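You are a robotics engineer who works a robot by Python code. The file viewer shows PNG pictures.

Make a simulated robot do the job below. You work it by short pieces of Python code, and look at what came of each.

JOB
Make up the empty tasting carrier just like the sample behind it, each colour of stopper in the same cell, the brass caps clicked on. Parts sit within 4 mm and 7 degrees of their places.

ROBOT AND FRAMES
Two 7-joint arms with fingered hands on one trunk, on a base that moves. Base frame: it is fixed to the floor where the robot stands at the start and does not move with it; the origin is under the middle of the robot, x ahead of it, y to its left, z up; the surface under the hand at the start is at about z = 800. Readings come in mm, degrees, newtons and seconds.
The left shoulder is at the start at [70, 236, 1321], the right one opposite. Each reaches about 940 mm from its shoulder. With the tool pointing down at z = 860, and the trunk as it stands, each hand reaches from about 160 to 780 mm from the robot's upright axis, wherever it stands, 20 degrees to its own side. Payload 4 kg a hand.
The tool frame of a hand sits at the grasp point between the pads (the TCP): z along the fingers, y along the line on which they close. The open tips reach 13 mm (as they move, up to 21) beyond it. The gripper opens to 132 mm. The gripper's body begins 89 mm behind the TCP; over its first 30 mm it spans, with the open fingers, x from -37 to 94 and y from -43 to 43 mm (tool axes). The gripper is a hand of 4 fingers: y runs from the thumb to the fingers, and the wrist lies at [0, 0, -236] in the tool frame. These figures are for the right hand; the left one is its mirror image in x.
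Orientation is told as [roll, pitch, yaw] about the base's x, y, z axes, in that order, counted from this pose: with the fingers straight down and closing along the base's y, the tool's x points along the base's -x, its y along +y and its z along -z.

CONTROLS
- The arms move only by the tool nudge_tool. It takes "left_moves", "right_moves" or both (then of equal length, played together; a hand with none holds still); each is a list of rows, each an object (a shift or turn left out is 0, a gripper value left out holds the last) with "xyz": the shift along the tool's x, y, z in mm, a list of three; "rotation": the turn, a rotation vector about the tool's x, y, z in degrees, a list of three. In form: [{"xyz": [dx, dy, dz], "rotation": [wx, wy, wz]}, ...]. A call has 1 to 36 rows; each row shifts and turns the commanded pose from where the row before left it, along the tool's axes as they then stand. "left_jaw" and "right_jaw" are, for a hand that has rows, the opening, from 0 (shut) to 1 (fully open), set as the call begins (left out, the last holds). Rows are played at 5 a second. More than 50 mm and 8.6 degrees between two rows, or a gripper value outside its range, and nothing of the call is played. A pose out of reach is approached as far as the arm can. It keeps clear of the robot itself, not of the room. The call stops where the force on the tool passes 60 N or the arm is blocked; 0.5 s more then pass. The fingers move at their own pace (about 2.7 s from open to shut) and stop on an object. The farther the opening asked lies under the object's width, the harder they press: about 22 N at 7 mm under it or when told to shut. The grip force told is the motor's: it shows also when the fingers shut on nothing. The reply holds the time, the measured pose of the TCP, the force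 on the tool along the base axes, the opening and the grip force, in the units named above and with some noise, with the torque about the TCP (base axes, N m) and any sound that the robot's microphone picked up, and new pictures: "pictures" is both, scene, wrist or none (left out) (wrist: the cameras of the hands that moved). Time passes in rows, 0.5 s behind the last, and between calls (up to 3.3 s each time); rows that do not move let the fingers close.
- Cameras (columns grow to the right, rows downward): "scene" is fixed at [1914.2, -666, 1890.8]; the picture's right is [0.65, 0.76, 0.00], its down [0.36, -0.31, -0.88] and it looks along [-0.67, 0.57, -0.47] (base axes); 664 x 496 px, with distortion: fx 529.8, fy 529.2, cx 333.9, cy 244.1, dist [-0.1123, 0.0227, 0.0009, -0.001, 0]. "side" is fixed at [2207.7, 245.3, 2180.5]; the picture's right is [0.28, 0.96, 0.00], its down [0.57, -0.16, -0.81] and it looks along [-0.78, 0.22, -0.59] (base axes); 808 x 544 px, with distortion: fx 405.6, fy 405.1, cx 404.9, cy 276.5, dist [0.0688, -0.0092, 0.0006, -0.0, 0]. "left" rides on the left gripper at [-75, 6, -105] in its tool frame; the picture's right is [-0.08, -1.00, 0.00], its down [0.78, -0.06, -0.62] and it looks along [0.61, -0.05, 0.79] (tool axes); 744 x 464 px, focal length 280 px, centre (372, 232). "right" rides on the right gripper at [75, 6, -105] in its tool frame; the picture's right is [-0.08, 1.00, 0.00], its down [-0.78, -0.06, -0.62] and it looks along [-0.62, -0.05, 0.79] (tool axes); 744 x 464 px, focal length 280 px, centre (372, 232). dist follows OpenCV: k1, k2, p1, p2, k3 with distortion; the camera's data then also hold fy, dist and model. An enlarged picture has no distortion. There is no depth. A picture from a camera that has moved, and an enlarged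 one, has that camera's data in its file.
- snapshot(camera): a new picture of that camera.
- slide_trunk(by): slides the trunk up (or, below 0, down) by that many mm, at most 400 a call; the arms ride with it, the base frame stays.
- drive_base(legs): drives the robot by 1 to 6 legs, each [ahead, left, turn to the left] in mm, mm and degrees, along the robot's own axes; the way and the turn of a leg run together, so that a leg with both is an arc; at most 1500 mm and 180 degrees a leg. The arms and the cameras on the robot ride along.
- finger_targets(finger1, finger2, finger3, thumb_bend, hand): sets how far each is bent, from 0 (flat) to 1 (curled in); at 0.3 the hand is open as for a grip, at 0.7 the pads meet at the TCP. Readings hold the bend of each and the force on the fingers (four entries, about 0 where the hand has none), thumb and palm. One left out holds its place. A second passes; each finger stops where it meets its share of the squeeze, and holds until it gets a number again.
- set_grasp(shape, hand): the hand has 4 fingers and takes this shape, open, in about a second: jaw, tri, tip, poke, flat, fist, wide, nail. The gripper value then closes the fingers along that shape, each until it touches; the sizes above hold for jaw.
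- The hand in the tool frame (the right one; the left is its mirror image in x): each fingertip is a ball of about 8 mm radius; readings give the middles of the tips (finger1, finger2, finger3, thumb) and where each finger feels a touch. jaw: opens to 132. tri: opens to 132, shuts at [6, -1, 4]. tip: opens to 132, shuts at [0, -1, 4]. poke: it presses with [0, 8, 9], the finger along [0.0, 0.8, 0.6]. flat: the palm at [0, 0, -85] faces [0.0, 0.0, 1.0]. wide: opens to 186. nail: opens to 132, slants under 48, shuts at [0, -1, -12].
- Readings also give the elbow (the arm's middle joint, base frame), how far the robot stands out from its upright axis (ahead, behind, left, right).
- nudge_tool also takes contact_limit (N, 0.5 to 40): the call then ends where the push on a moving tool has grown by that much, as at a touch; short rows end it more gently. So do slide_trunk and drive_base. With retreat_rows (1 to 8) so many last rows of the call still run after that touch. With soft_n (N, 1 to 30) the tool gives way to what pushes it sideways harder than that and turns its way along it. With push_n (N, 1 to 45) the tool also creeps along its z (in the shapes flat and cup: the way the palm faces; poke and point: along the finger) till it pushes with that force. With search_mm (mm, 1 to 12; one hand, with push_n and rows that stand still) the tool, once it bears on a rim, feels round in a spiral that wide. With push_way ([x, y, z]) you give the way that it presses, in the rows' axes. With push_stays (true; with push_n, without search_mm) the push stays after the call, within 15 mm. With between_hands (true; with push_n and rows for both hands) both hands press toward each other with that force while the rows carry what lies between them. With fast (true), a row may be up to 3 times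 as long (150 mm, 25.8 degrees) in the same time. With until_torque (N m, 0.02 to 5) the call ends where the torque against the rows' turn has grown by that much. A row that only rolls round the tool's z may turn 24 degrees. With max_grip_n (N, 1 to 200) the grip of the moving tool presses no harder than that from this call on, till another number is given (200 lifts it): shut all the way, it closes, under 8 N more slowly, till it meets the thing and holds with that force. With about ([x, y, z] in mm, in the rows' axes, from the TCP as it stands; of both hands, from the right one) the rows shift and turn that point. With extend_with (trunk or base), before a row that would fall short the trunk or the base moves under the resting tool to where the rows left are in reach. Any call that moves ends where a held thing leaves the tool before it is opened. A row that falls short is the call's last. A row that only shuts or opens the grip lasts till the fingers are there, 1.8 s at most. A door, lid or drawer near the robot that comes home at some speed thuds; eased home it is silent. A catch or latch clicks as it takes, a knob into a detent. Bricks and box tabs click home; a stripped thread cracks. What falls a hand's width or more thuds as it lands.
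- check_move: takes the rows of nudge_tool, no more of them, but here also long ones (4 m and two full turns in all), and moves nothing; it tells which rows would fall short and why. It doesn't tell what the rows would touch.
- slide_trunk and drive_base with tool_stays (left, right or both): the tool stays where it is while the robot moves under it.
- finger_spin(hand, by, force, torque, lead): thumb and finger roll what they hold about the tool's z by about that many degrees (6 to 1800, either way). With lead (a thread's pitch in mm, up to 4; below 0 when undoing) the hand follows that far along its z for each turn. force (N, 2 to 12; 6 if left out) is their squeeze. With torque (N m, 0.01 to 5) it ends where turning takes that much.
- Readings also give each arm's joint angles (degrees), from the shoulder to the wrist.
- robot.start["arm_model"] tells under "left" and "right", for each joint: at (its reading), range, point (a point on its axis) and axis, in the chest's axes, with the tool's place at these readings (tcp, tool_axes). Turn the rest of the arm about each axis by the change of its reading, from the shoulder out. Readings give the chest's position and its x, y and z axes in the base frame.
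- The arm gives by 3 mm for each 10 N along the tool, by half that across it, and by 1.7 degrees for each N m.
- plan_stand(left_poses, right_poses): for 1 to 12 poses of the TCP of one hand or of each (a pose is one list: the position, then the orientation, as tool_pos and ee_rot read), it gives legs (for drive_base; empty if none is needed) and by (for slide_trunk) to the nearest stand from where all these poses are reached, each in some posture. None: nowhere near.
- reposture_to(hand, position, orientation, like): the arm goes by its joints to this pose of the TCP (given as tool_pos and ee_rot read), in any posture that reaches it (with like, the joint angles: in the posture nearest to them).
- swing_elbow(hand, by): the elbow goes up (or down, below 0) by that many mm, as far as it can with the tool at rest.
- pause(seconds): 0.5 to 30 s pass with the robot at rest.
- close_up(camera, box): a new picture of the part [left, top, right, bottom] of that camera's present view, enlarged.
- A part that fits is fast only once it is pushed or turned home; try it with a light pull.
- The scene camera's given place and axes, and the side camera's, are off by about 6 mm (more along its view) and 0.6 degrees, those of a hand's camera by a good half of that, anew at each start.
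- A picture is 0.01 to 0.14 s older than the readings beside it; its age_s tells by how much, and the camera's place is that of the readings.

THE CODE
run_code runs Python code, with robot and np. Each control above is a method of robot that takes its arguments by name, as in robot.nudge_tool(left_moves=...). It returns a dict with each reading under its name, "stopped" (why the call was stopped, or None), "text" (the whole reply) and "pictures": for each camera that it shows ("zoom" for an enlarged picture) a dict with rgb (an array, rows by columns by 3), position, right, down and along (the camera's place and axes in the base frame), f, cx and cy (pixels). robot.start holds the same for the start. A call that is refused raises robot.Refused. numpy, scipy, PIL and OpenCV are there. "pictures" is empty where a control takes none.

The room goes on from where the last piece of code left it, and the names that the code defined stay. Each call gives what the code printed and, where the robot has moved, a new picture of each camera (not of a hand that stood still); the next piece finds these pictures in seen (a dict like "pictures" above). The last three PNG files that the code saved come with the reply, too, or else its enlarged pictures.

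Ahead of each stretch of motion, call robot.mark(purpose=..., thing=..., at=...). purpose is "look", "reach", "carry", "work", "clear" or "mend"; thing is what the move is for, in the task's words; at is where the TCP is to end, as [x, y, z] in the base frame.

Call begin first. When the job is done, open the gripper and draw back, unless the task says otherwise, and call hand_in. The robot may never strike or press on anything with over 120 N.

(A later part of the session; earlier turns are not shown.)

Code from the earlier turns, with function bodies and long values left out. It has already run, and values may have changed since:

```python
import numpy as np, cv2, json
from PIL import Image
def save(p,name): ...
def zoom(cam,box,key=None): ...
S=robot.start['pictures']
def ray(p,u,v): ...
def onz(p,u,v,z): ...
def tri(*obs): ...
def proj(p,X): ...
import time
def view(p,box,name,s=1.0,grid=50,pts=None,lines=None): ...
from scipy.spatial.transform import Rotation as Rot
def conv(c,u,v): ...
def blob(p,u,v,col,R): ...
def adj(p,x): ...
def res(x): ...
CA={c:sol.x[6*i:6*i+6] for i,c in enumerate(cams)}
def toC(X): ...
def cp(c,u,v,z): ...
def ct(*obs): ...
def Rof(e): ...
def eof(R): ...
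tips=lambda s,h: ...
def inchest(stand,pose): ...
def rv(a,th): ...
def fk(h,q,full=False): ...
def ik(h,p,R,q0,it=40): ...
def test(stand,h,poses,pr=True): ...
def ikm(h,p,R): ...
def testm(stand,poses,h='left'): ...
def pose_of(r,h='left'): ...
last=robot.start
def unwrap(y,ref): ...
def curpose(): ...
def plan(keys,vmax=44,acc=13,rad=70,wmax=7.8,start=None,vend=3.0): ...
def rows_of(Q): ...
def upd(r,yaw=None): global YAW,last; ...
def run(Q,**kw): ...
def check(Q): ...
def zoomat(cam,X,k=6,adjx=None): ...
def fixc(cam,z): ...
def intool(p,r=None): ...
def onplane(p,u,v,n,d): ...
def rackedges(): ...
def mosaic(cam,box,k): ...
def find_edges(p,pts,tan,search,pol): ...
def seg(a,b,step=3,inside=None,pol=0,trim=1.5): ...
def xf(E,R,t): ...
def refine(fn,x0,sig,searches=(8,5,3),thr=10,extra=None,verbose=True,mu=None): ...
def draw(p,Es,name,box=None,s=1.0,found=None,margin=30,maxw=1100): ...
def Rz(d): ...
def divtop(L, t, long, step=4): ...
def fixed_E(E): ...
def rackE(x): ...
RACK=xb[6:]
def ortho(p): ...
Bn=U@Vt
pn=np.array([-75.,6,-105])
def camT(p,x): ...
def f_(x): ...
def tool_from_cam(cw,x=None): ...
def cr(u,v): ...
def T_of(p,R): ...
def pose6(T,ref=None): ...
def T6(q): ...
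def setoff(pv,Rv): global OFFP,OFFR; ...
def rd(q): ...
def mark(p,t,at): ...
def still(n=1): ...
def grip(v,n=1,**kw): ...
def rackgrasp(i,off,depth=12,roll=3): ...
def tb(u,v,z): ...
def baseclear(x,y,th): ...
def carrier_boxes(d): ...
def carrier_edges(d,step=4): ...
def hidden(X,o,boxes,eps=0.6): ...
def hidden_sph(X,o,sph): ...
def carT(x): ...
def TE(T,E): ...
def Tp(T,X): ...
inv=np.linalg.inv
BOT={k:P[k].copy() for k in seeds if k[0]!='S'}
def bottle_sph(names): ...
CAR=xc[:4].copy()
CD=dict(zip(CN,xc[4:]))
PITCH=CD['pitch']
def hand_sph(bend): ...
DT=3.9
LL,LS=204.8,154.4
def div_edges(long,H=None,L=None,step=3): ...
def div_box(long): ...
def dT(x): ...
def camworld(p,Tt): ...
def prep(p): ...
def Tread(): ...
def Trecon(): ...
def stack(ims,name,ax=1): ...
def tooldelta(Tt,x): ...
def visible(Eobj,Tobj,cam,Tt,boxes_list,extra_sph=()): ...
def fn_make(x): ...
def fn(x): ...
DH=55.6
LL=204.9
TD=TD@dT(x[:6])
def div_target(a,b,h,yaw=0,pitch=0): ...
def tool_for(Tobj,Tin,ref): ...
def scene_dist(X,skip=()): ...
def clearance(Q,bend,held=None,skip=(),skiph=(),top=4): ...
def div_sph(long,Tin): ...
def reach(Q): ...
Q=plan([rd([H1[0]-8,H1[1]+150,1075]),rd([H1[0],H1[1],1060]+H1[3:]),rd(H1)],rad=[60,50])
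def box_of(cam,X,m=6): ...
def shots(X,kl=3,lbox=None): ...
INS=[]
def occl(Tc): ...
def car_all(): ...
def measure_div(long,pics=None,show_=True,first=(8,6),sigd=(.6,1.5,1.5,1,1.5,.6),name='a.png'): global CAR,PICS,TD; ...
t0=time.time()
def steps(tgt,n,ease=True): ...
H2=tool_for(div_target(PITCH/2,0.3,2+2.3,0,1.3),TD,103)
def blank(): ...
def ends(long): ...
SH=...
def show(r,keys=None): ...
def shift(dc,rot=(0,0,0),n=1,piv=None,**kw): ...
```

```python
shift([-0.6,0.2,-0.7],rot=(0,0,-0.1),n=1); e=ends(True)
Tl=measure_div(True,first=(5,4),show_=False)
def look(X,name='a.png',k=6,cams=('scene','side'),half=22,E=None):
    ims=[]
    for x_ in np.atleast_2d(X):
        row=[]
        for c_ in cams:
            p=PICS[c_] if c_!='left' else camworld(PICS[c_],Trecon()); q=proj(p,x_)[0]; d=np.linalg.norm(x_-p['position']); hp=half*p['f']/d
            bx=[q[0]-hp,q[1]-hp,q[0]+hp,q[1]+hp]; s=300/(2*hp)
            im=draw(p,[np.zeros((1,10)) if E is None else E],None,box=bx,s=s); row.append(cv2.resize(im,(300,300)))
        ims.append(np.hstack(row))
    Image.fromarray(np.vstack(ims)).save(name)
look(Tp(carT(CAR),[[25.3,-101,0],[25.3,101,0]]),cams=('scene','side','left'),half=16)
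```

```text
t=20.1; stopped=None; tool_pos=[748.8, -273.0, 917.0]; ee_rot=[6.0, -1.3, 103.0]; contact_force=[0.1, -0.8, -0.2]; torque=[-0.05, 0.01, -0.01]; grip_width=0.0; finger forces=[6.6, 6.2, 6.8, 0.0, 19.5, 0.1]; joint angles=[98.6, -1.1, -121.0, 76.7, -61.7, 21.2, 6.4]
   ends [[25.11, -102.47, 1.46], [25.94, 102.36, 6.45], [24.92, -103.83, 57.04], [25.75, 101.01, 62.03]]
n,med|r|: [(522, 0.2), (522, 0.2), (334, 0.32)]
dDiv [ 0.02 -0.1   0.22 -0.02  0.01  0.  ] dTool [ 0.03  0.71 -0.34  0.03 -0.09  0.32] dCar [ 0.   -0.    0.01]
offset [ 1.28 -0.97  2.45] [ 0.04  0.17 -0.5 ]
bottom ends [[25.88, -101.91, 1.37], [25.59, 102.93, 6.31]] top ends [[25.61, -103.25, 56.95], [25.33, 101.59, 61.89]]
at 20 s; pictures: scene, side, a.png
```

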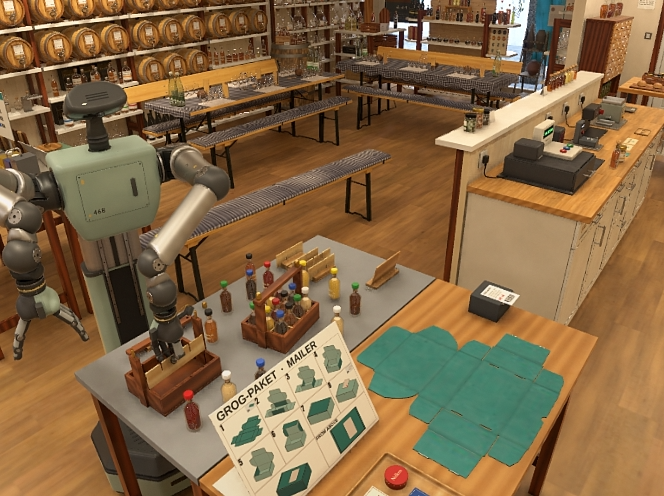

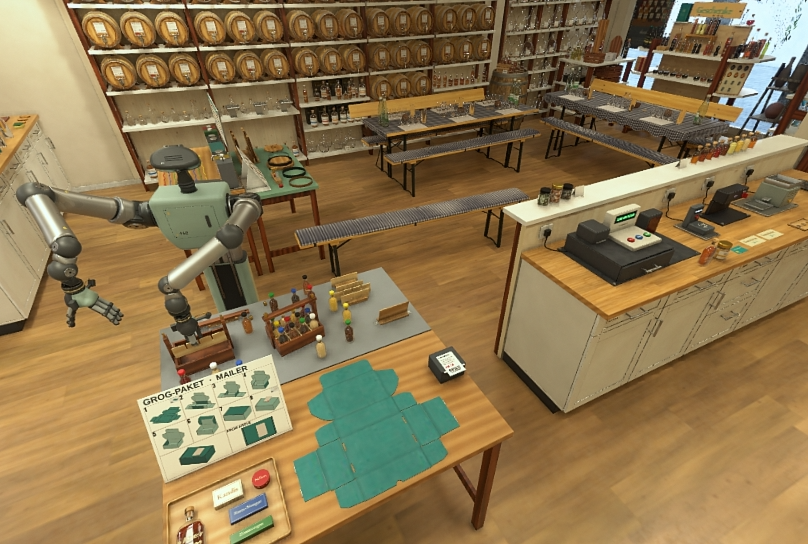

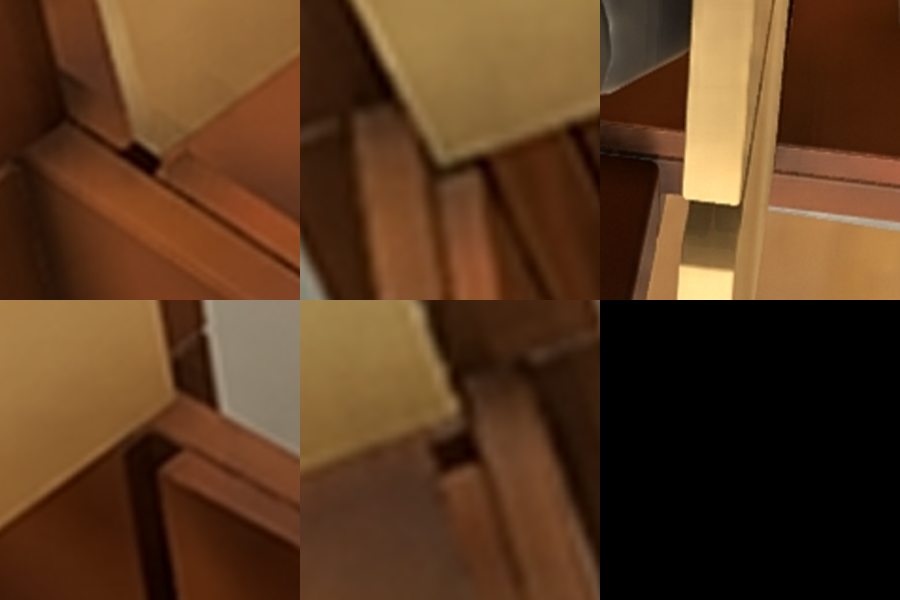

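```python
def path_c(pts,**kw):
    "rows given as cumulative [da,db,dz,rx,ry,rz] in the carrier frame (turns about the TCP)"
    Rc=carT(CAR)[:3,:3]; T=Trecon(); Q=[curpose()]
    for d in pts:
        d=np.r_[d,np.zeros(6-len(d))]; Rw=Rc@Rot.from_rotvec(np.radians(d[3:])).as_matrix()@Rc.T
        Q.append(rd(pose6(T_of(T[:3,3]+Rc@d[:3],Rw@T[:3,:3]))))
    return run(np.array(Q),**kw)
CP=[]
def camlog():
    p=PICS['left']; B=ortho(p); R=B@Bn.T; pc=p['position']-R@pn; T=Trecon()
    d=np.r_[pc-T[:3,3],np.degrees(Rot.from_matrix(R@T[:3,:3].T).as_rotvec())]; CP.append(d); print('cam-derived minus vision',d)
camlog()
mark('work','first long divider',rd(tool_for(div_target(PITCH/2,0,-DH),TD,103)))
path_c([[-0.45,-0.3,-0.5],[-0.5,-0.3,-1.3],[-0.5,-0.3,-2.1],[-0.5,-0.3,-2.9],[-0.5,-0.3,-3.7],[-0.5,-0.3,-4.4]],contact_limit=2.5)
Tl=measure_div(True,first=(6,4),show_=False); camlog()
look(Tp(carT(CAR),[[25.3,-101,0],[25.3,101,0]]),cams=('scene','side'),half=16)
```

```text
cam-derived minus vision [ 2.3   0.02  1.34 -0.19  0.06 -0.52]
t=21.6; stopped=None; tool_pos=[747.3, -272.2, 912.9]; ee_rot=[6.0, -1.3, 102.9]; contact_force=[0.3, 0.1, 0.5]; torque=[0.01, -0.02, 0.01]; grip_width=0.0; finger forces=[6.7, 6.1, 6.8, 0.1, 19.7, 0.0]; joint angles=[98.1, -1.2, -121.2, 76.6, -61.5, 20.8, 6.4]
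n,med|r|: [(528, 0.18), (521, 0.19), (332, 0.32)]
dDiv [-0.07 -0.03 -0.07 -0.07 -0.22  0.16] dTool [ 0.5  -0.67 -0.26  0.05  0.03 -0.25] dCar [-0.01  0.    0.  ]
offset [ 0.78 -0.3   2.71] [-0.01  0.14 -0.25]
bottom ends [[24.81, -101.6, -3.04], [25.23, 103.24, 1.88]] top ends [[24.33, -102.93, 52.54], [24.76, 101.91, 57.46]]
cam-derived minus vision [ 2.64 -1.2  -0.25 -0.14  0.13 -0.16]
at 22 s; pictures: scene, left, side, a.png
```

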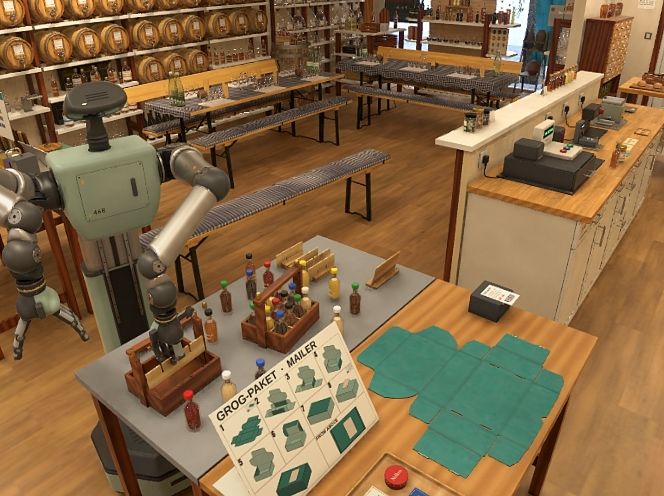

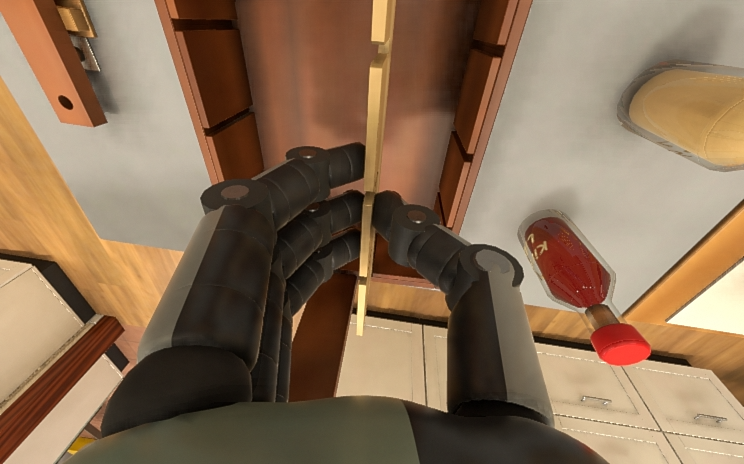

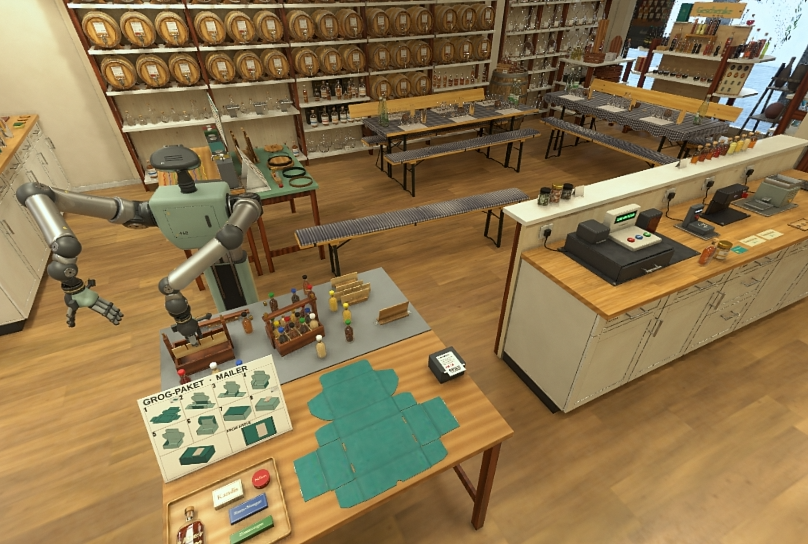

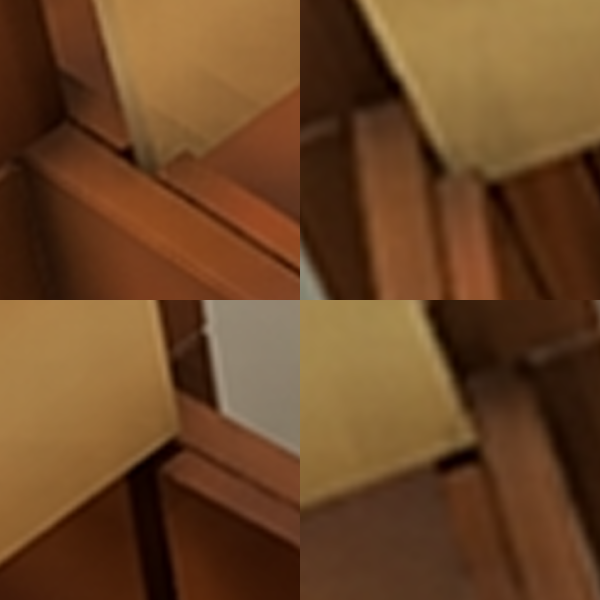

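```python
path_c([[0.1,-0.5,-0.2,-0.15,0,0],[0.15,-0.5,-0.9,-0.4,0,0],[0.2,-0.4,-1.6,-0.65,0,0],[0.25,-0.3,-2.4,-0.9,0,0],[0.3,-0.2,-3.4,-1.1,0,0],[0.3,-0.1,-4.6,-1.3,0,0],[0.3,-0.1,-6,-1.3,0,0]],contact_limit=2.5)
Tl=measure_div(True,first=(6,4),show_=False); camlog()
look(Tp(carT(CAR),[[25.3,-101,0],[25.3,101,0]]),cams=('scene','side'),half=16)
```

```text
t=23.4; stopped=None; tool_pos=[748.0, -272.9, 906.0]; ee_rot=[6.1, 0.1, 102.9]; contact_force=[-0.2, 0.9, -0.8]; torque=[-0.01, -0.01, 0.02]; grip_width=0.0; finger forces=[6.7, 6.1, 6.9, 0.0, 19.8, 0.0]; joint angles=[97.3, 0.0, -121.0, 77.4, -60.0, 19.5, 6.2]
n,med|r|: [(511, 0.18), (516, 0.19), (324, 0.31)]
dDiv [0.02 0.06 0.03 0.16 0.06 0.01] dTool [-0.14  0.45  0.78 -0.01 -0.03  0.02] dCar [ 0.01 -0.   -0.  ]
offset [ 0.92 -0.74  1.93] [ 0.    0.16 -0.27]
bottom ends [[25.22, -102.97, -7.21], [25.53, 101.93, -6.8]] top ends [[24.89, -103.08, 48.39], [25.2, 101.82, 48.8]]
cam-derived minus vision [ 2.23 -1.06  0.51 -0.21  0.11 -0.21]
at 23 s; pictures: scene, left, side, a.png
```

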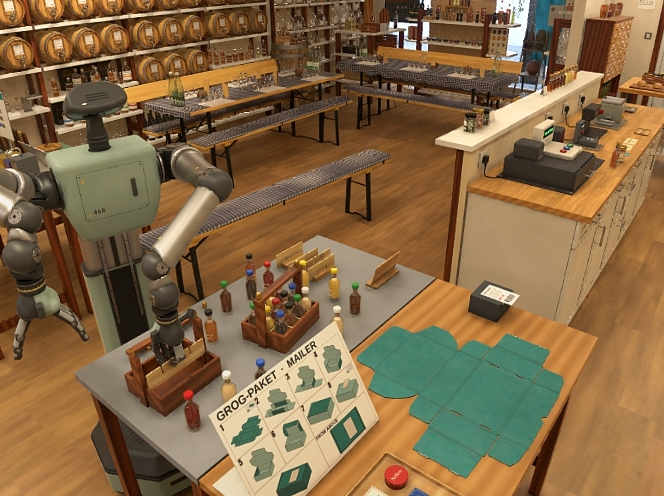

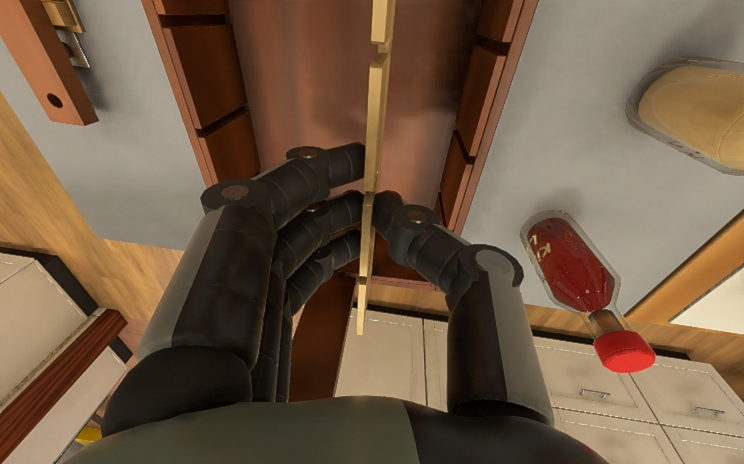

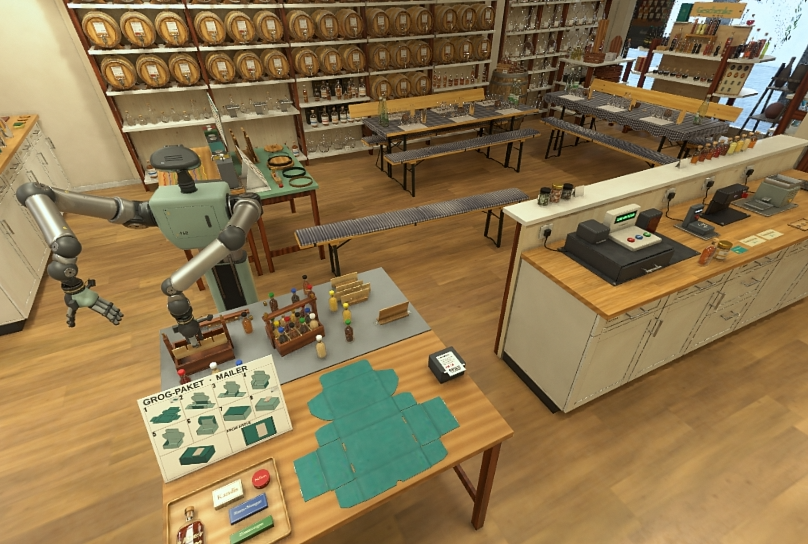

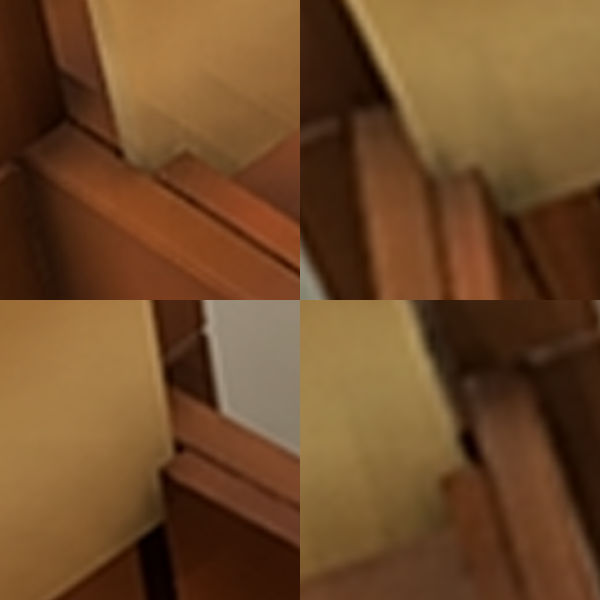

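```python
zs=[3,8,13,18,23,28,33,38,42,45,47,48.5,49.5,50.5]
path_c([[0.25*min(1,z/10),0.5*min(1,z/10),-z] for z in zs],contact_limit=4)
Tl=measure_div(True,first=(6,4),show_=True); camlog()
```

```text
t=26.5; stopped=None; tool_pos=[748.6, -272.6, 856.0]; ee_rot=[6.1, 0.1, 103.0]; contact_force=[0.1, 0.8, 1.6]; torque=[-0.02, 0.01, -0.03]; grip_width=0.0; finger forces=[6.9, 6.1, 7.1, 0.1, 20.0, 0.0]; joint angles=[92.6, -2.2, -124.8, 73.0, -56.0, 18.0, 5.3]
n,med|r|: [(428, 0.22), (428, 0.22), (273, 0.22)]
dDiv [ 0.05  0.    0.61 -0.05  0.12  0.03] dTool [-0.77  0.04 -0.75 -0.17  0.19 -0.11] dCar [-0.01 -0.02  0.01]
offset [ 1.69 -0.79  2.69] [ 0.18 -0.03 -0.16]
bottom ends [[24.88, -102.73, -57.08], [25.19, 102.17, -57.28]] top ends [[24.89, -102.68, -1.48], [25.2, 102.22, -1.68]]
cam-derived minus vision [ 1.53 -0.51  0.55 -0.1  -0.11 -0.14]
at 26 s; pictures: scene, left, side, a.png
```

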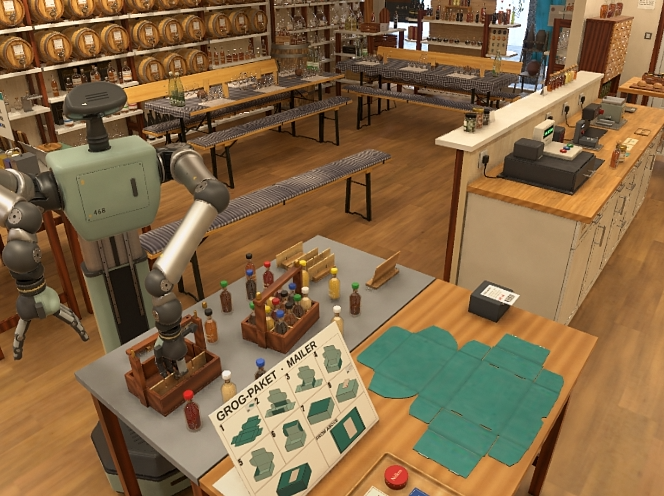

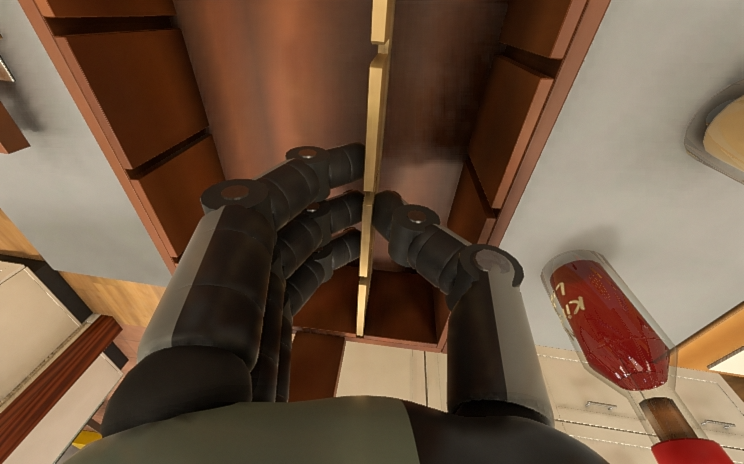

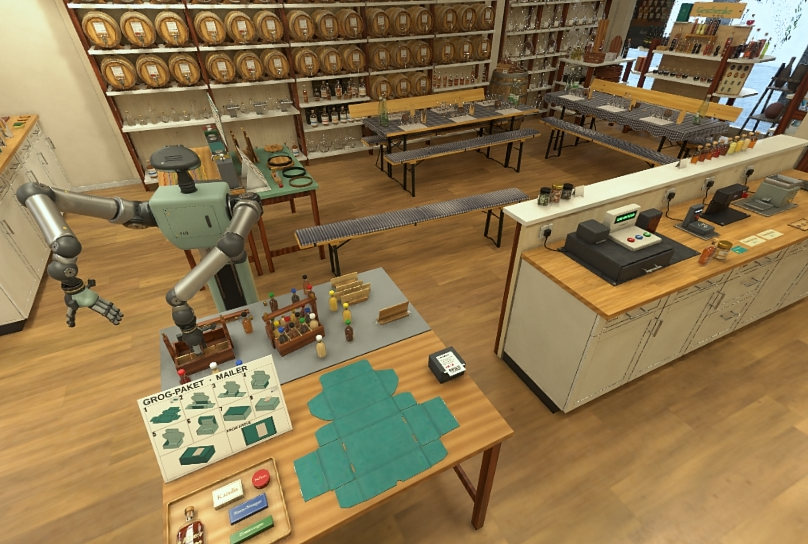

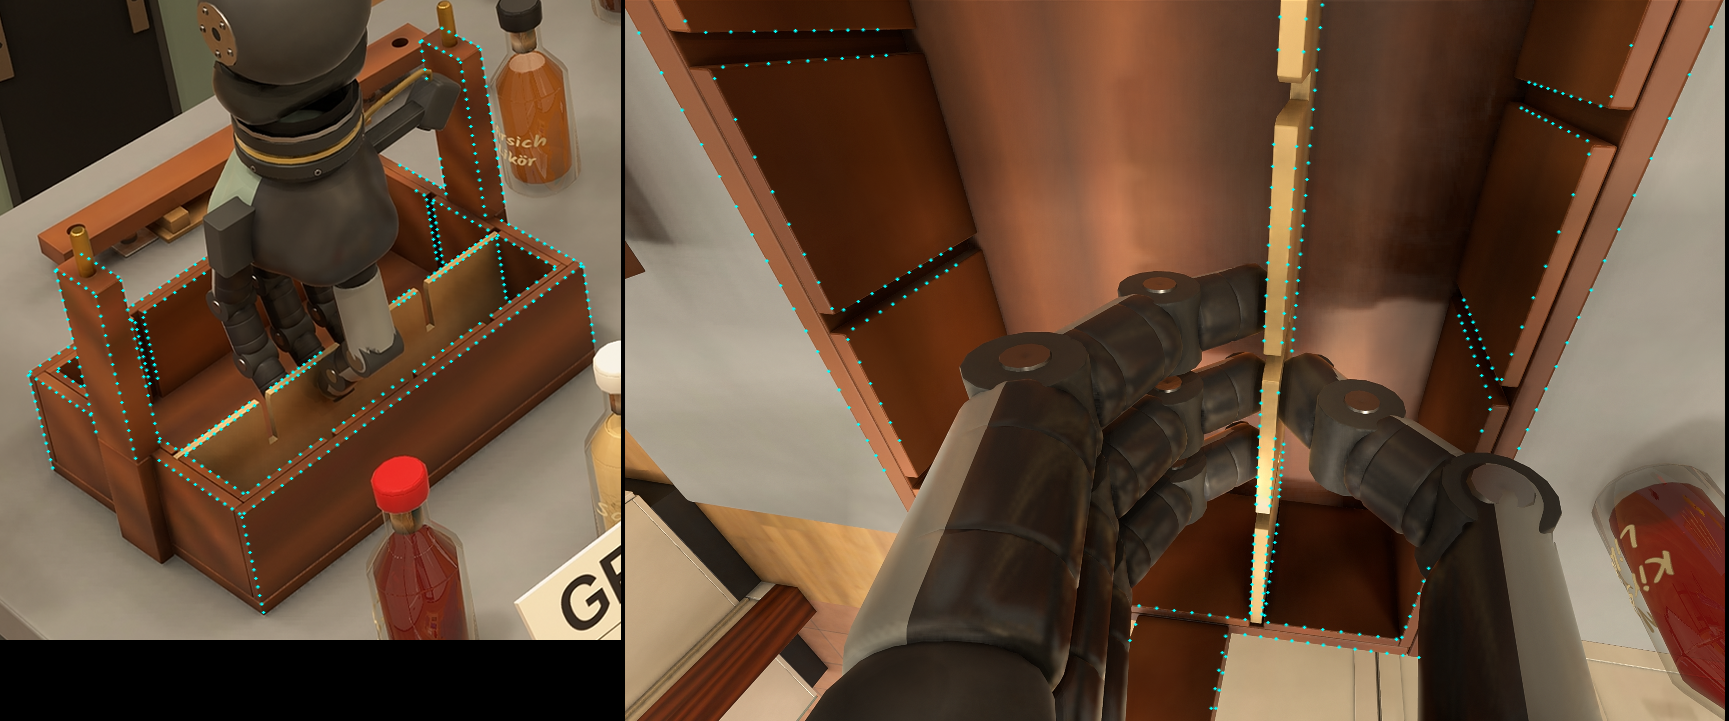

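```python
TD_long=TD.copy(); print(TD.round(3))
INS.append((T_of(np.array([25.1,-0.25,-1.55]),np.eye(3)),True))
c0=curpose(); mark('clear','first long divider',[c0[0],c0[1],1040])
grip(0.10)
def rackgrasp(i,off,depth=12,roll=6):
    cx,cy,yw=RACK[3*i:3*i+3]; u=Rz(yw)@[0,1,0]
    R=Rof([roll,0,yw+90]); p=np.array([cx,cy,RACK[15]-depth])+off*u-R@np.array([0,-0.3,4.0])
    return list(p)+[roll,0,yw+90]
def up(q,h): return [q[0],q[1],q[2]+h]+list(q[3:])
G=rackgrasp(3,-12); c0=curpose()
Q=plan([[c0[0],c0[1],1050]+list(c0[3:]),[680,100,1055],rd([G[0]+25,G[1]-35,1040]),rd(up(G,80)),rd(up(G,36))],rad=[110,200,90,30])
print(len(Q)); clearance(Q,last['left_bend']); reach(Q); blank()
```

```text
[[ -0.01  -1.     0.   -12.74]
 [ -0.99   0.01   0.11   0.67]
 [ -0.11  -0.    -0.99  -8.3 ]
 [  0.     0.     0.     1.  ]]
t=27.8; stopped=None; tool_pos=[748.4, -273.7, 854.8]; ee_rot=[6.1, 0.1, 102.9]; contact_force=[-0.1, -0.4, 0.1]; torque=[0.01, 0.0, -0.02]; grip_width=12.4; finger forces=[0.1, 0.1, 0.1, 0.1, 0.1, 0.0]; joint angles=[92.6, -2.1, -124.8, 73.1, -55.9, 17.9, 5.3]
  >> left_mean force: [-0.22, 0.17, 1.04]
28
clear: [(('hand', 'carrier'), (7.4, 0.0)), (('hand', 'rack'), (14.5, 27.0)), (('hand', 'posts'), (22.1, 0.0)), (('hand', 'table'), (40.5, 0.0))]
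joint margins [20, 21, 22, 21, 21, 21, 22, 22, 22, 20, 18, 14, 11, 7, 2, -17, -87, -187, -198, -63, 11, 20, 26, 31, 33, 35, 36]
at 28 s; pictures: scene, left, side, z.png
```

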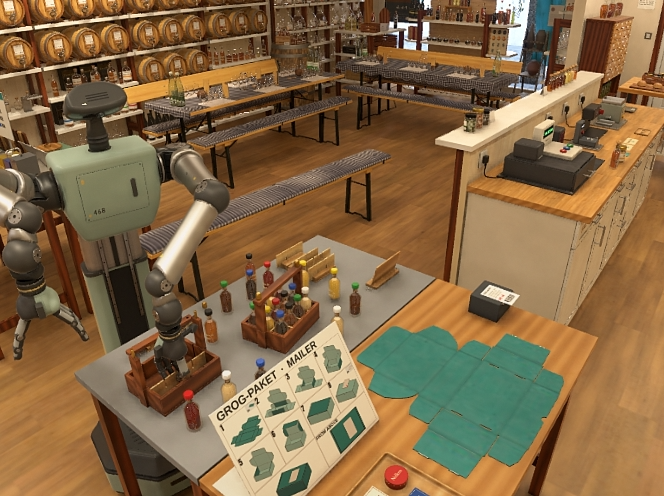

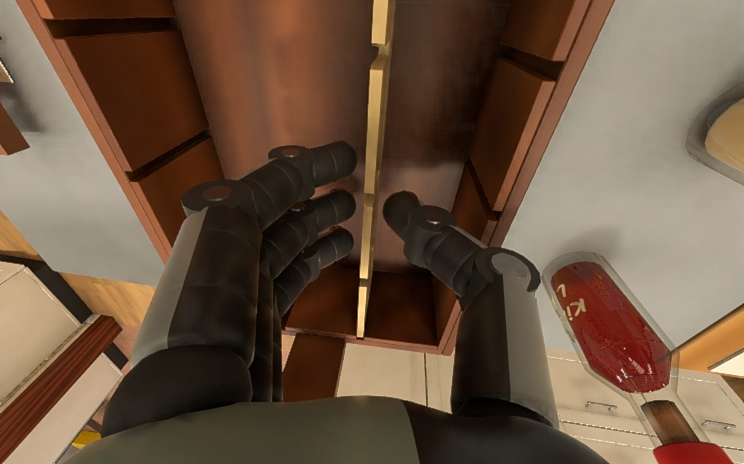

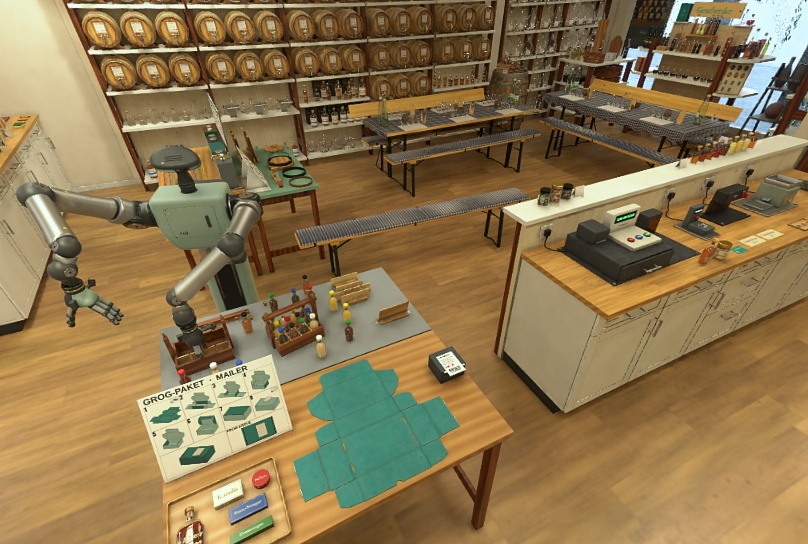

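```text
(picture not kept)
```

```python
def reach(Q,pr=False,dz=0):
    ch=np.array(last['chest position'])+[0,0,dz]; Rc=np.array(last['chest axes']).T; q=np.array(last['left_joint angles']); out=[]
    for p_ in Q[1:]:
        q,e,mg=ik('left',Rc.T@(p_[:3]-ch),Rc.T@Rof(p_[3:]),q,it=25); out.append(int(mg) if e<1.5 else -int(e))
        if pr: print(p_.round(0),q.round(0))
    print('joint margins',out)
Q=plan([[c0[0],c0[1],1045]+list(c0[3:]),[735,170,1050],rd([G[0]+35,G[1]-15,1030]),rd(up(G,80)),rd(up(G,36))],rad=[110,230,90,30])
print(len(Q)); clearance(Q,last['left_bend']); reach(Q,True); reach(Q,dz=50); check(Q); blank()
```

```text
29
clear: [(('hand', 'carrier'), (7.4, 0.0)), (('hand', 'rack'), (14.5, 28.0)), (('hand', 'sample'), (21.9, 17.5)), (('hand', 'posts'), (22.1, 0.0))]
[ 748. -274.  865.    6.    0.  103.] [  92.   -2. -121.   71.  -60.   17.    3.]
[ 748. -274.  887.    6.    0.  103.] [  94.   -1. -120.   74.  -61.   18.    4.]
[ 748. -274.  922.    6.    0.  103.] [  99.   -0. -120.   77.  -61.   21.    6.]
[ 748. -271.  965.    6.    0.  103.] [ 105.    1. -120.   81.  -61.   25.    8.]
[ 748. -258. 1003.    6.    0.  103.] [ 110.    3. -121.   85.  -61.   29.   10.]
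[ 747. -232. 1029.    6.    0.  103.] [ 115.    7. -122.   90.  -60.   31.   10.]
[ 746. -194. 1043.    6.    0.  103.] [ 118.   12. -123.   95.  -60.   31.    8.]
[ 745. -152. 1046.    6.    0.  103.] [ 119.   18. -124.   99.  -61.   29.    5.]
[ 743. -109. 1047.    6.    0.  103.] [ 120.   25. -126.  102.  -63.   28.    1.]
[ 742.  -66. 1047.    6.    0.  103.] [ 121.   31. -127.  105.  -64.   27.   -3.]
[ 740.  -23. 1048.    6.    0.  102.] [ 122.   36. -128.  106.  -67.   25.   -9.]
[ 737.   20. 1048.    6.    0.  102.] [ 123.   42. -130.  107.  -69.   24.  -14.]
[ 731.   63. 1048.    6.    0.  102.] [ 125.   48. -132.  107.  -72.   23.  -20.]
[ 722.  105. 1048.    6.   -0.  102.] [ 127.   54. -133.  108.  -75.   22.  -26.]
[ 710.  146. 1047.    6.   -0.  102.] [ 129.   59. -135.  107.  -78.   20.  -33.]
[ 696.  187. 1046.    6.   -0.  102.] [ 132.   65. -138.  107.  -81.   18.  -39.]
[ 677.  226. 1045.    6.   -0.  101.] [ 137.   71. -141.  106.  -84.   16.  -46.]
[ 655.  262. 1043.    6.   -0.  101.] [ 145.   77. -147.  106.  -84.   13.  -52.]
[ 629.  296. 1041.    6.   -0.  101.] [ 142.   87. -135.  104.  -84.    7.  -59.]
[ 601.  329. 1039.    6.   -0.  101.] [108.  93. -95. 104. -84.   4. -65.]
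[ 573.  362. 1036.    6.   -0.  101.] [ 34. 104. -40. 104. -84.  12. -70.]
[ 545.  393. 1026.    6.   -0.  101.] [ 13. 119. -42. 106. -63.  22. -70.]
[ 523.  414. 1006.    6.   -0.  101.] [ 12. 121. -49. 105. -56.  23. -72.]
[510. 423. 978.   6.  -0. 101.] [ 11. 119. -53. 104. -51.  21. -73.]
[499. 428. 944.   6.  -0. 101.] [ 11. 116. -57. 102. -48.  18. -73.]
[495. 429. 917.   6.  -0. 101.] [  9. 113. -58. 101. -45.  16. -74.]
[494. 429. 899.   6.  -0. 101.] [  8. 111. -58.  99. -44.  15. -74.]
[494. 429. 891.   6.  -0. 101.] [  7. 110. -58.  99. -44.  15. -74.]
joint margins [21, 22, 22, 22, 23, 23, 23, 22, 21, 19, 17, 14, 12, 9, 6, 2, -7, -43, -131, -177, -29, 21, 26, 27, 30, 33, 36, 36]
joint margins [19, 20, 22, 22, 22, 23, 23, 23, 22, 20, 18, 16, 14, 11, 9, 6, 2, -11, -58, -81, -29, 11, 22, 29, 34, 37, 38, 39]
28 rows; left hand would fall short: row 18, 19, 20, 21, 22, 23 (row 18: joint 3, 5 at its end (1 is at the shoulder); short by 39.0 mm and 0.0 degrees; another posture of the arm reaches the last pose; with extend_with the robot looks for a place from which the rows are in reach)
left fingertips at the last pose, as now bent (base frame): [[474.0, 450.0, 886.0], [478.0, 427.0, 886.0], [482.0, 405.0, 886.0], [507.0, 433.0, 883.0]]
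at 28 s; pictures: scene, side, z.png
```

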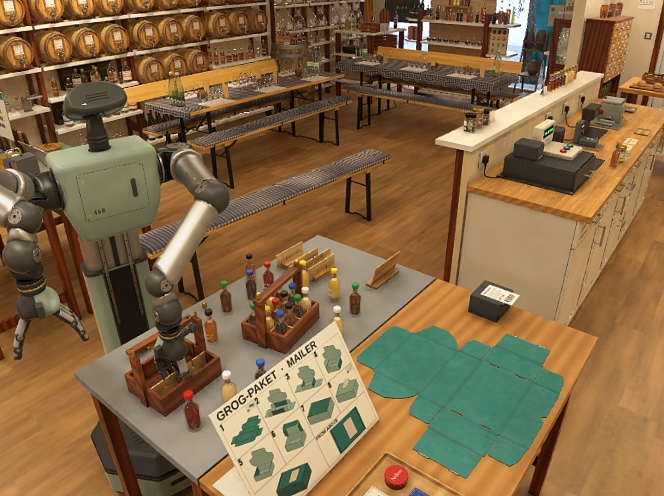

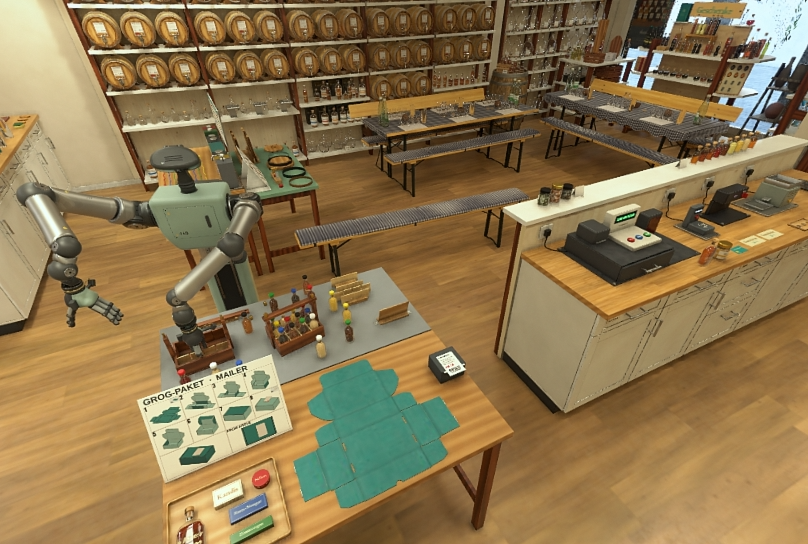

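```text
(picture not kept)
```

```python
G1=rackgrasp(0,0); G5=rackgrasp(4,0)
for nm,Gx in(('D4',G),('D1',G1),('D5',G5)):
    Qa=plan([[c0[0],c0[1],1045]+list(c0[3:]),[715,170,1045],rd([Gx[0]+35,Gx[1]-15,990]),rd(up(Gx,60)),rd(Gx)],rad=[110,230,90,30])
    Qb=plan([rd(up(Gx,70)),rd([Gx[0]+35,Gx[1]-15,1010]),[715,230,1085],[c0[0],c0[1],1075],list(c0)],rad=[30,90,230,110],start=rd(Gx))
    for dz in(90,115,135):
        print(nm,dz,end=' '); reach(np.vstack([Qa,Qb[1:]]),dz=dz)
print(last['trunk travel left (down, up)'])
```

```text
D4 90 joint margins [17, 19, 21, 21, 22, 23, 23, 23, 22, 21, 19, 17, 16, 14, 11, 9, 7, 5, 3, 2, 5, 11, 17, 24, 31, 36, 38, 40, 38, 35, 30, 23, 19, 14, 10, 1, -62, -41, 3, 6, 9, 11, 14, 16, 18, 20, 21, 22, 23, 24, 24, 22, 21, 19, 18, 18, 17]
D4 115 joint margins [15, 18, 20, 21, 21, 22, 23, 23, 22, 21, 20, 18, 17, 15, 13, 12, 10, 8, 7, 7, 10, 14, 20, 27, 34, 39, 41, 42, 42, 38, 33, 26, 20, 15, 9, 2, -22, -11, 4, 8, 11, 13, 15, 17, 18, 20, 21, 22, 23, 24, 24, 21, 20, 18, 17, 16, 15]
D4 135 joint margins [14, 16, 19, 20, 21, 22, 23, 23, 23, 22, 21, 19, 18, 16, 15, 14, 12, 11, 11, 12, 14, 18, 24, 30, 38, 38, 39, 41, 43, 41, 36, 29, 23, 17, 11, 5, 0, 1, 6, 10, 12, 14, 16, 17, 19, 20, 22, 22, 23, 23, 23, 21, 19, 17, 16, 14, 13]
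D1 90 joint margins [17, 19, 21, 21, 22, 23, 23, 23, 22, 21, 19, 17, 15, 13, 10, 7, 4, 1, 2, 8, 16, 24, 30, 30, 32, 37, 41, 42, 42, 44, 40, 35, 31, 28, 27, 28, 27, 23, 22, 24, 27, 24, 20, 16, 12, 8, 4, 0, -23, -68, -115, -164, -211, -251, -289, -321, -352, -375, -391, -399]
D1 115 joint margins [15, 18, 20, 21, 22, 23, 23, 23, 22, 21, 20, 18, 16, 14, 12, 10, 8, 6, 6, 10, 17, 24, 31, 33, 36, 39, 37, 37, 38, 41, 44, 39, 34, 31, 31, 30, 27, 22, 16, -20, -42, 0, 7, 11, 13, 15, 17, 19, 20, 21, 22, 23, 24, 24, 21, 20, 18, 17, 16, 15]
D1 135 joint margins [14, 16, 19, 20, 21, 22, 23, 23, 23, 22, 20, 19, 17, 16, 14, 12, 11, 9, 10, 13, 18, 25, 32, 35, 38, 34, 34, 35, 37, 40, 43, 42, 37, 34, 33, 31, 28, 21, 13, 0, -19, 1, 8, 12, 14, 16, 18, 19, 20, 22, 23, 23, 23, 23, 21, 19, 17, 16, 14, 13]
D5 90 joint margins [17, 19, 21, 21, 22, 23, 23, 23, 22, 21, 19, 17, 16, 14, 12, 10, 8, 6, 4, 3, 4, 7, 12, 18, 26, 31, 34, 36, 34, 30, 24, 16, 11, 5, 0, -34, -37, 0, 4, 7, 9, 12, 14, 16, 18, 20, 21, 22, 23, 24, 24, 22, 21, 19, 18, 18, 17]
D5 115 joint margins [15, 18, 20, 21, 21, 22, 23, 23, 22, 21, 20, 18, 17, 15, 13, 12, 10, 9, 8, 8, 9, 12, 17, 23, 31, 36, 38, 40, 38, 34, 28, 20, 14, 8, 4, 0, -2, 3, 6, 9, 11, 13, 15, 17, 19, 20, 21, 22, 23, 24, 24, 21, 20, 18, 17, 16, 15]
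D5 135 joint margins [14, 16, 19, 20, 21, 22, 23, 23, 23, 22, 21, 19, 18, 16, 15, 14, 13, 12, 12, 12, 13, 17, 21, 27, 34, 37, 39, 40, 40, 37, 31, 24, 18, 12, 7, 3, 2, 5, 8, 10, 12, 14, 16, 17, 19, 20, 22, 22, 23, 23, 23, 21, 19, 17, 16, 14, 13]
[-794.0, 146.0]
at 28 s; pictures: none, as the robot has not moved
```

```python
Hn=tool_for(div_target(-PITCH/2,0,9,0,1.3),TD_long,103)
for nm,Gx in(('D4',G),('D1',G1),('D5',G5)):
    Qa=plan([[c0[0]-5,c0[1]+20,1030],[615,60,1025],rd([Gx[0]+25,Gx[1]-40,975]),rd(up(Gx,60)),rd(Gx)],rad=[60,200,90,30],start=up(list(c0),130))
    Qb=plan([rd(up(Gx,70)),rd([Gx[0]+35,Gx[1]-35,1000]),[600,90,1025],rd([Hn[0]-15,Hn[1]+10,1025]),rd(Hn)],rad=[30,90,200,70],start=rd(Gx))
    for dz in(110,130):
        print(nm,dz,end=' '); reach(np.vstack([Qa,Qb[1:]]),dz=dz)
    clearance(Qa[:-3],last['left_bend']); clearance(Qb[5:],last['left_bend'],div_sph(True,TD_long))
```

```text
D4 110 joint margins [22, 23, 23, 24, 24, 23, 22, 20, 19, 17, 15, 12, 10, 9, 9, 11, 14, 18, 23, 28, 34, 39, 41, 43, 41, 38, 33, 27, 22, 19, 16, 14, 9, 4, 1, 4, 11, 15, 18, 19, 21, 22, 23, 24, 24, 24, 21, 20, 20, 19]
D4 130 joint margins [21, 23, 23, 24, 24, 23, 22, 21, 19, 18, 16, 15, 13, 13, 13, 15, 17, 21, 26, 31, 37, 40, 41, 42, 44, 41, 36, 29, 25, 21, 18, 15, 11, 7, 5, 7, 12, 16, 18, 20, 21, 22, 23, 24, 24, 24, 21, 20, 19, 19]
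clear: [(('hand', 'posts'), (17.4, 5.0)), (('hand', 'rack'), (30.6, 21.0)), (('hand', 'sample'), (40.5, 14.5)), (('hand', 'yellow1'), (47.1, 17.5))]
clear: [(('held', 'carrier'), (6.7, 21.0)), (('held', 'posts'), (8.0, 21.0)), (('hand', 'posts'), (21.8, 14.0)), (('held', 'yellow1'), (24.9, 0.0))]
D1 110 joint margins [22, 23, 23, 24, 24, 23, 22, 20, 19, 17, 14, 12, 10, 8, 10, 15, 19, 23, 27, 33, 35, 38, 37, 37, 38, 41, 43, 38, 33, 31, 25, 21, 17, 15, 14, 4, 0, 6, 13, 17, 19, 21, 22, 23, 24, 24, 24, 22, 20, 20, 19]
D1 130 joint margins [21, 23, 23, 24, 24, 23, 22, 21, 19, 18, 16, 14, 13, 12, 14, 19, 21, 25, 30, 35, 38, 35, 35, 36, 38, 40, 43, 41, 36, 32, 27, 23, 19, 17, 16, 7, 3, 7, 13, 17, 19, 21, 22, 23, 24, 24, 24, 21, 20, 19, 19]
clear: [(('hand', 'posts'), (17.4, 5.0)), (('hand', 'rack'), (30.6, 22.0)), (('hand', 'red1'), (59.6, 16.0)), (('hand', 'sample'), (65.3, 8.5))]
clear: [(('held', 'carrier'), (6.7, 21.0)), (('held', 'posts'), (8.0, 21.0)), (('hand', 'posts'), (21.8, 14.25)), (('held', 'red1'), (37.7, 2.5))]
D5 110 joint margins [22, 23, 23, 24, 24, 23, 22, 20, 18, 16, 14, 12, 11, 9, 9, 10, 12, 15, 19, 23, 30, 35, 37, 38, 37, 33, 27, 21, 16, 13, 11, 9, 7, 4, 3, 6, 11, 15, 17, 19, 21, 22, 23, 24, 24, 24, 22, 20, 20, 19]
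D5 130 joint margins [21, 23, 23, 24, 24, 23, 22, 21, 19, 18, 16, 15, 13, 13, 13, 14, 16, 18, 22, 27, 33, 38, 40, 41, 40, 36, 30, 24, 19, 16, 13, 12, 10, 7, 7, 9, 13, 16, 18, 20, 21, 22, 23, 24, 24, 24, 21, 20, 19, 19]
clear: [(('hand', 'posts'), (17.4, 5.0)), (('hand', 'sample'), (26.1, 14.25)), (('hand', 'rack'), (31.5, 21.0)), (('hand', 'yellow1'), (43.1, 17.75))]
clear: [(('held', 'carrier'), (6.7, 21.0)), (('held', 'yellow1'), (7.8, 0.0)), (('held', 'posts'), (8.0, 21.0)), (('hand', 'posts'), (21.8, 14.0))]
at 28 s; pictures: none, as the robot has not moved
```

```python
upd(robot.slide_trunk(by=130)); print(last['chest position'],last['trunk travel left (down, up)'])
c0=curpose()
Q=plan([[c0[0]-8,c0[1]+30,1032],[625,50,1020],rd([G[0]+25,G[1]-40,975]),rd(up(G,70)),rd(up(G,36))],rad=[60,200,90,30])
clearance(Q,last['left_bend']); reach(Q); 
res_=robot.check_move(left_moves=rows_of(Q))['text']; print(res_)
if 'every row is in reach' in res_:
    mark('reach','second long divider',rd(G)); run(Q)
blank()
```

```text
t=30.0; stopped=None; tool_pos=[748.7, -272.5, 984.8]; ee_rot=[6.1, 0.1, 102.9]; contact_force=[-0.4, 0.2, 0.1]; torque=[0.01, 0.02, -0.01]; grip_width=12.5; finger forces=[0.1, 0.0, 0.0, 0.1, 0.0, 0.0]; joint angles=[92.6, -2.1, -124.8, 73.2, -56.0, 17.9, 5.4]
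[233.8, -210.8, 1444.3] [-924.0, 16.0]
clear: [(('hand', 'rack'), (14.5, 23.0)), (('hand', 'posts'), (16.7, 5.5)), (('hand', 'sample'), (35.9, 14.25)), (('hand', 'yellow1'), (46.4, 17.25))]
joint margins [22, 23, 23, 24, 24, 23, 22, 21, 19, 18, 16, 15, 14, 13, 14, 16, 18, 22, 26, 31, 36, 39, 40]
every row is in reach
left fingertips at the last pose, as now bent (base frame): [[473.0, 448.0, 886.0], [476.0, 426.0, 886.0], [482.0, 403.0, 886.0], [507.0, 431.0, 883.0]]
t=35.0; stopped=None; tool_pos=[491.9, 430.4, 890.0]; ee_rot=[5.8, 0.1, 100.8]; contact_force=[-0.2, -0.3, -0.5]; torque=[-0.04, -0.06, -0.02]; grip_width=12.5; finger forces=[0.0, 0.0, 0.0, 0.1, 0.0, 0.0]; joint angles=[83.1, 90.8, -136.5, 82.4, -42.5, 7.1, -80.9]
at 35 s; pictures: scene, right, left, side, z.png
```

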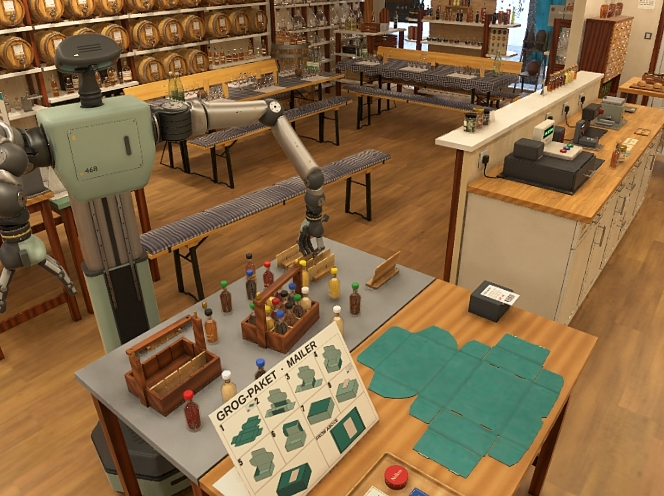

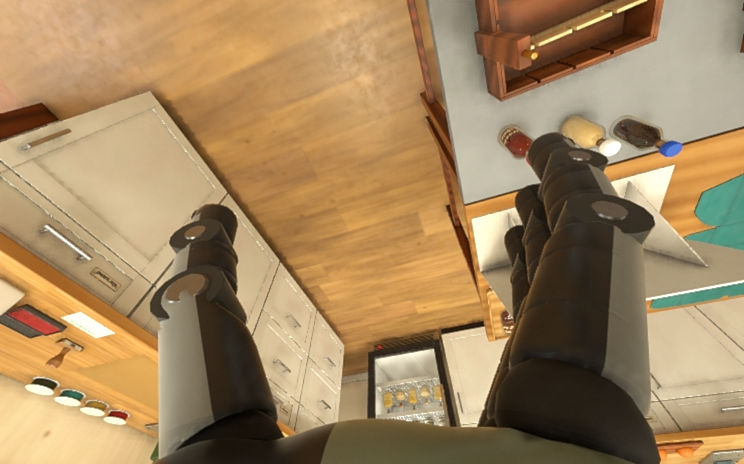

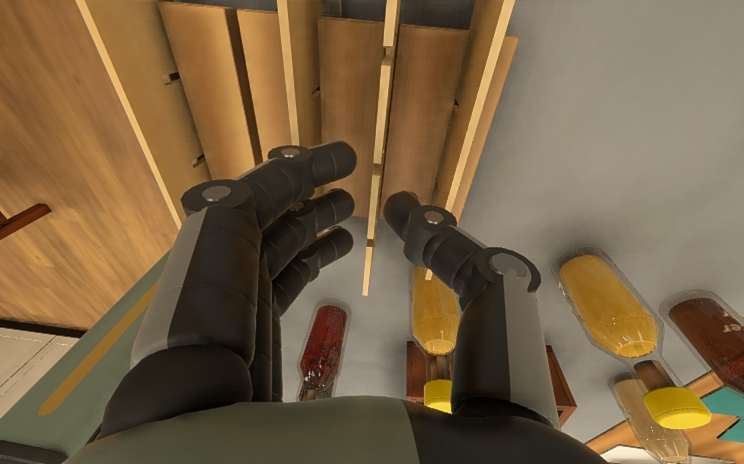

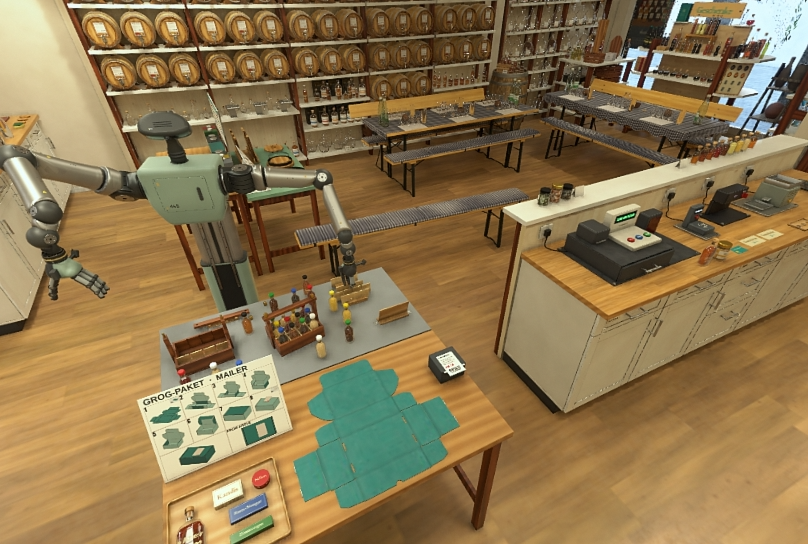

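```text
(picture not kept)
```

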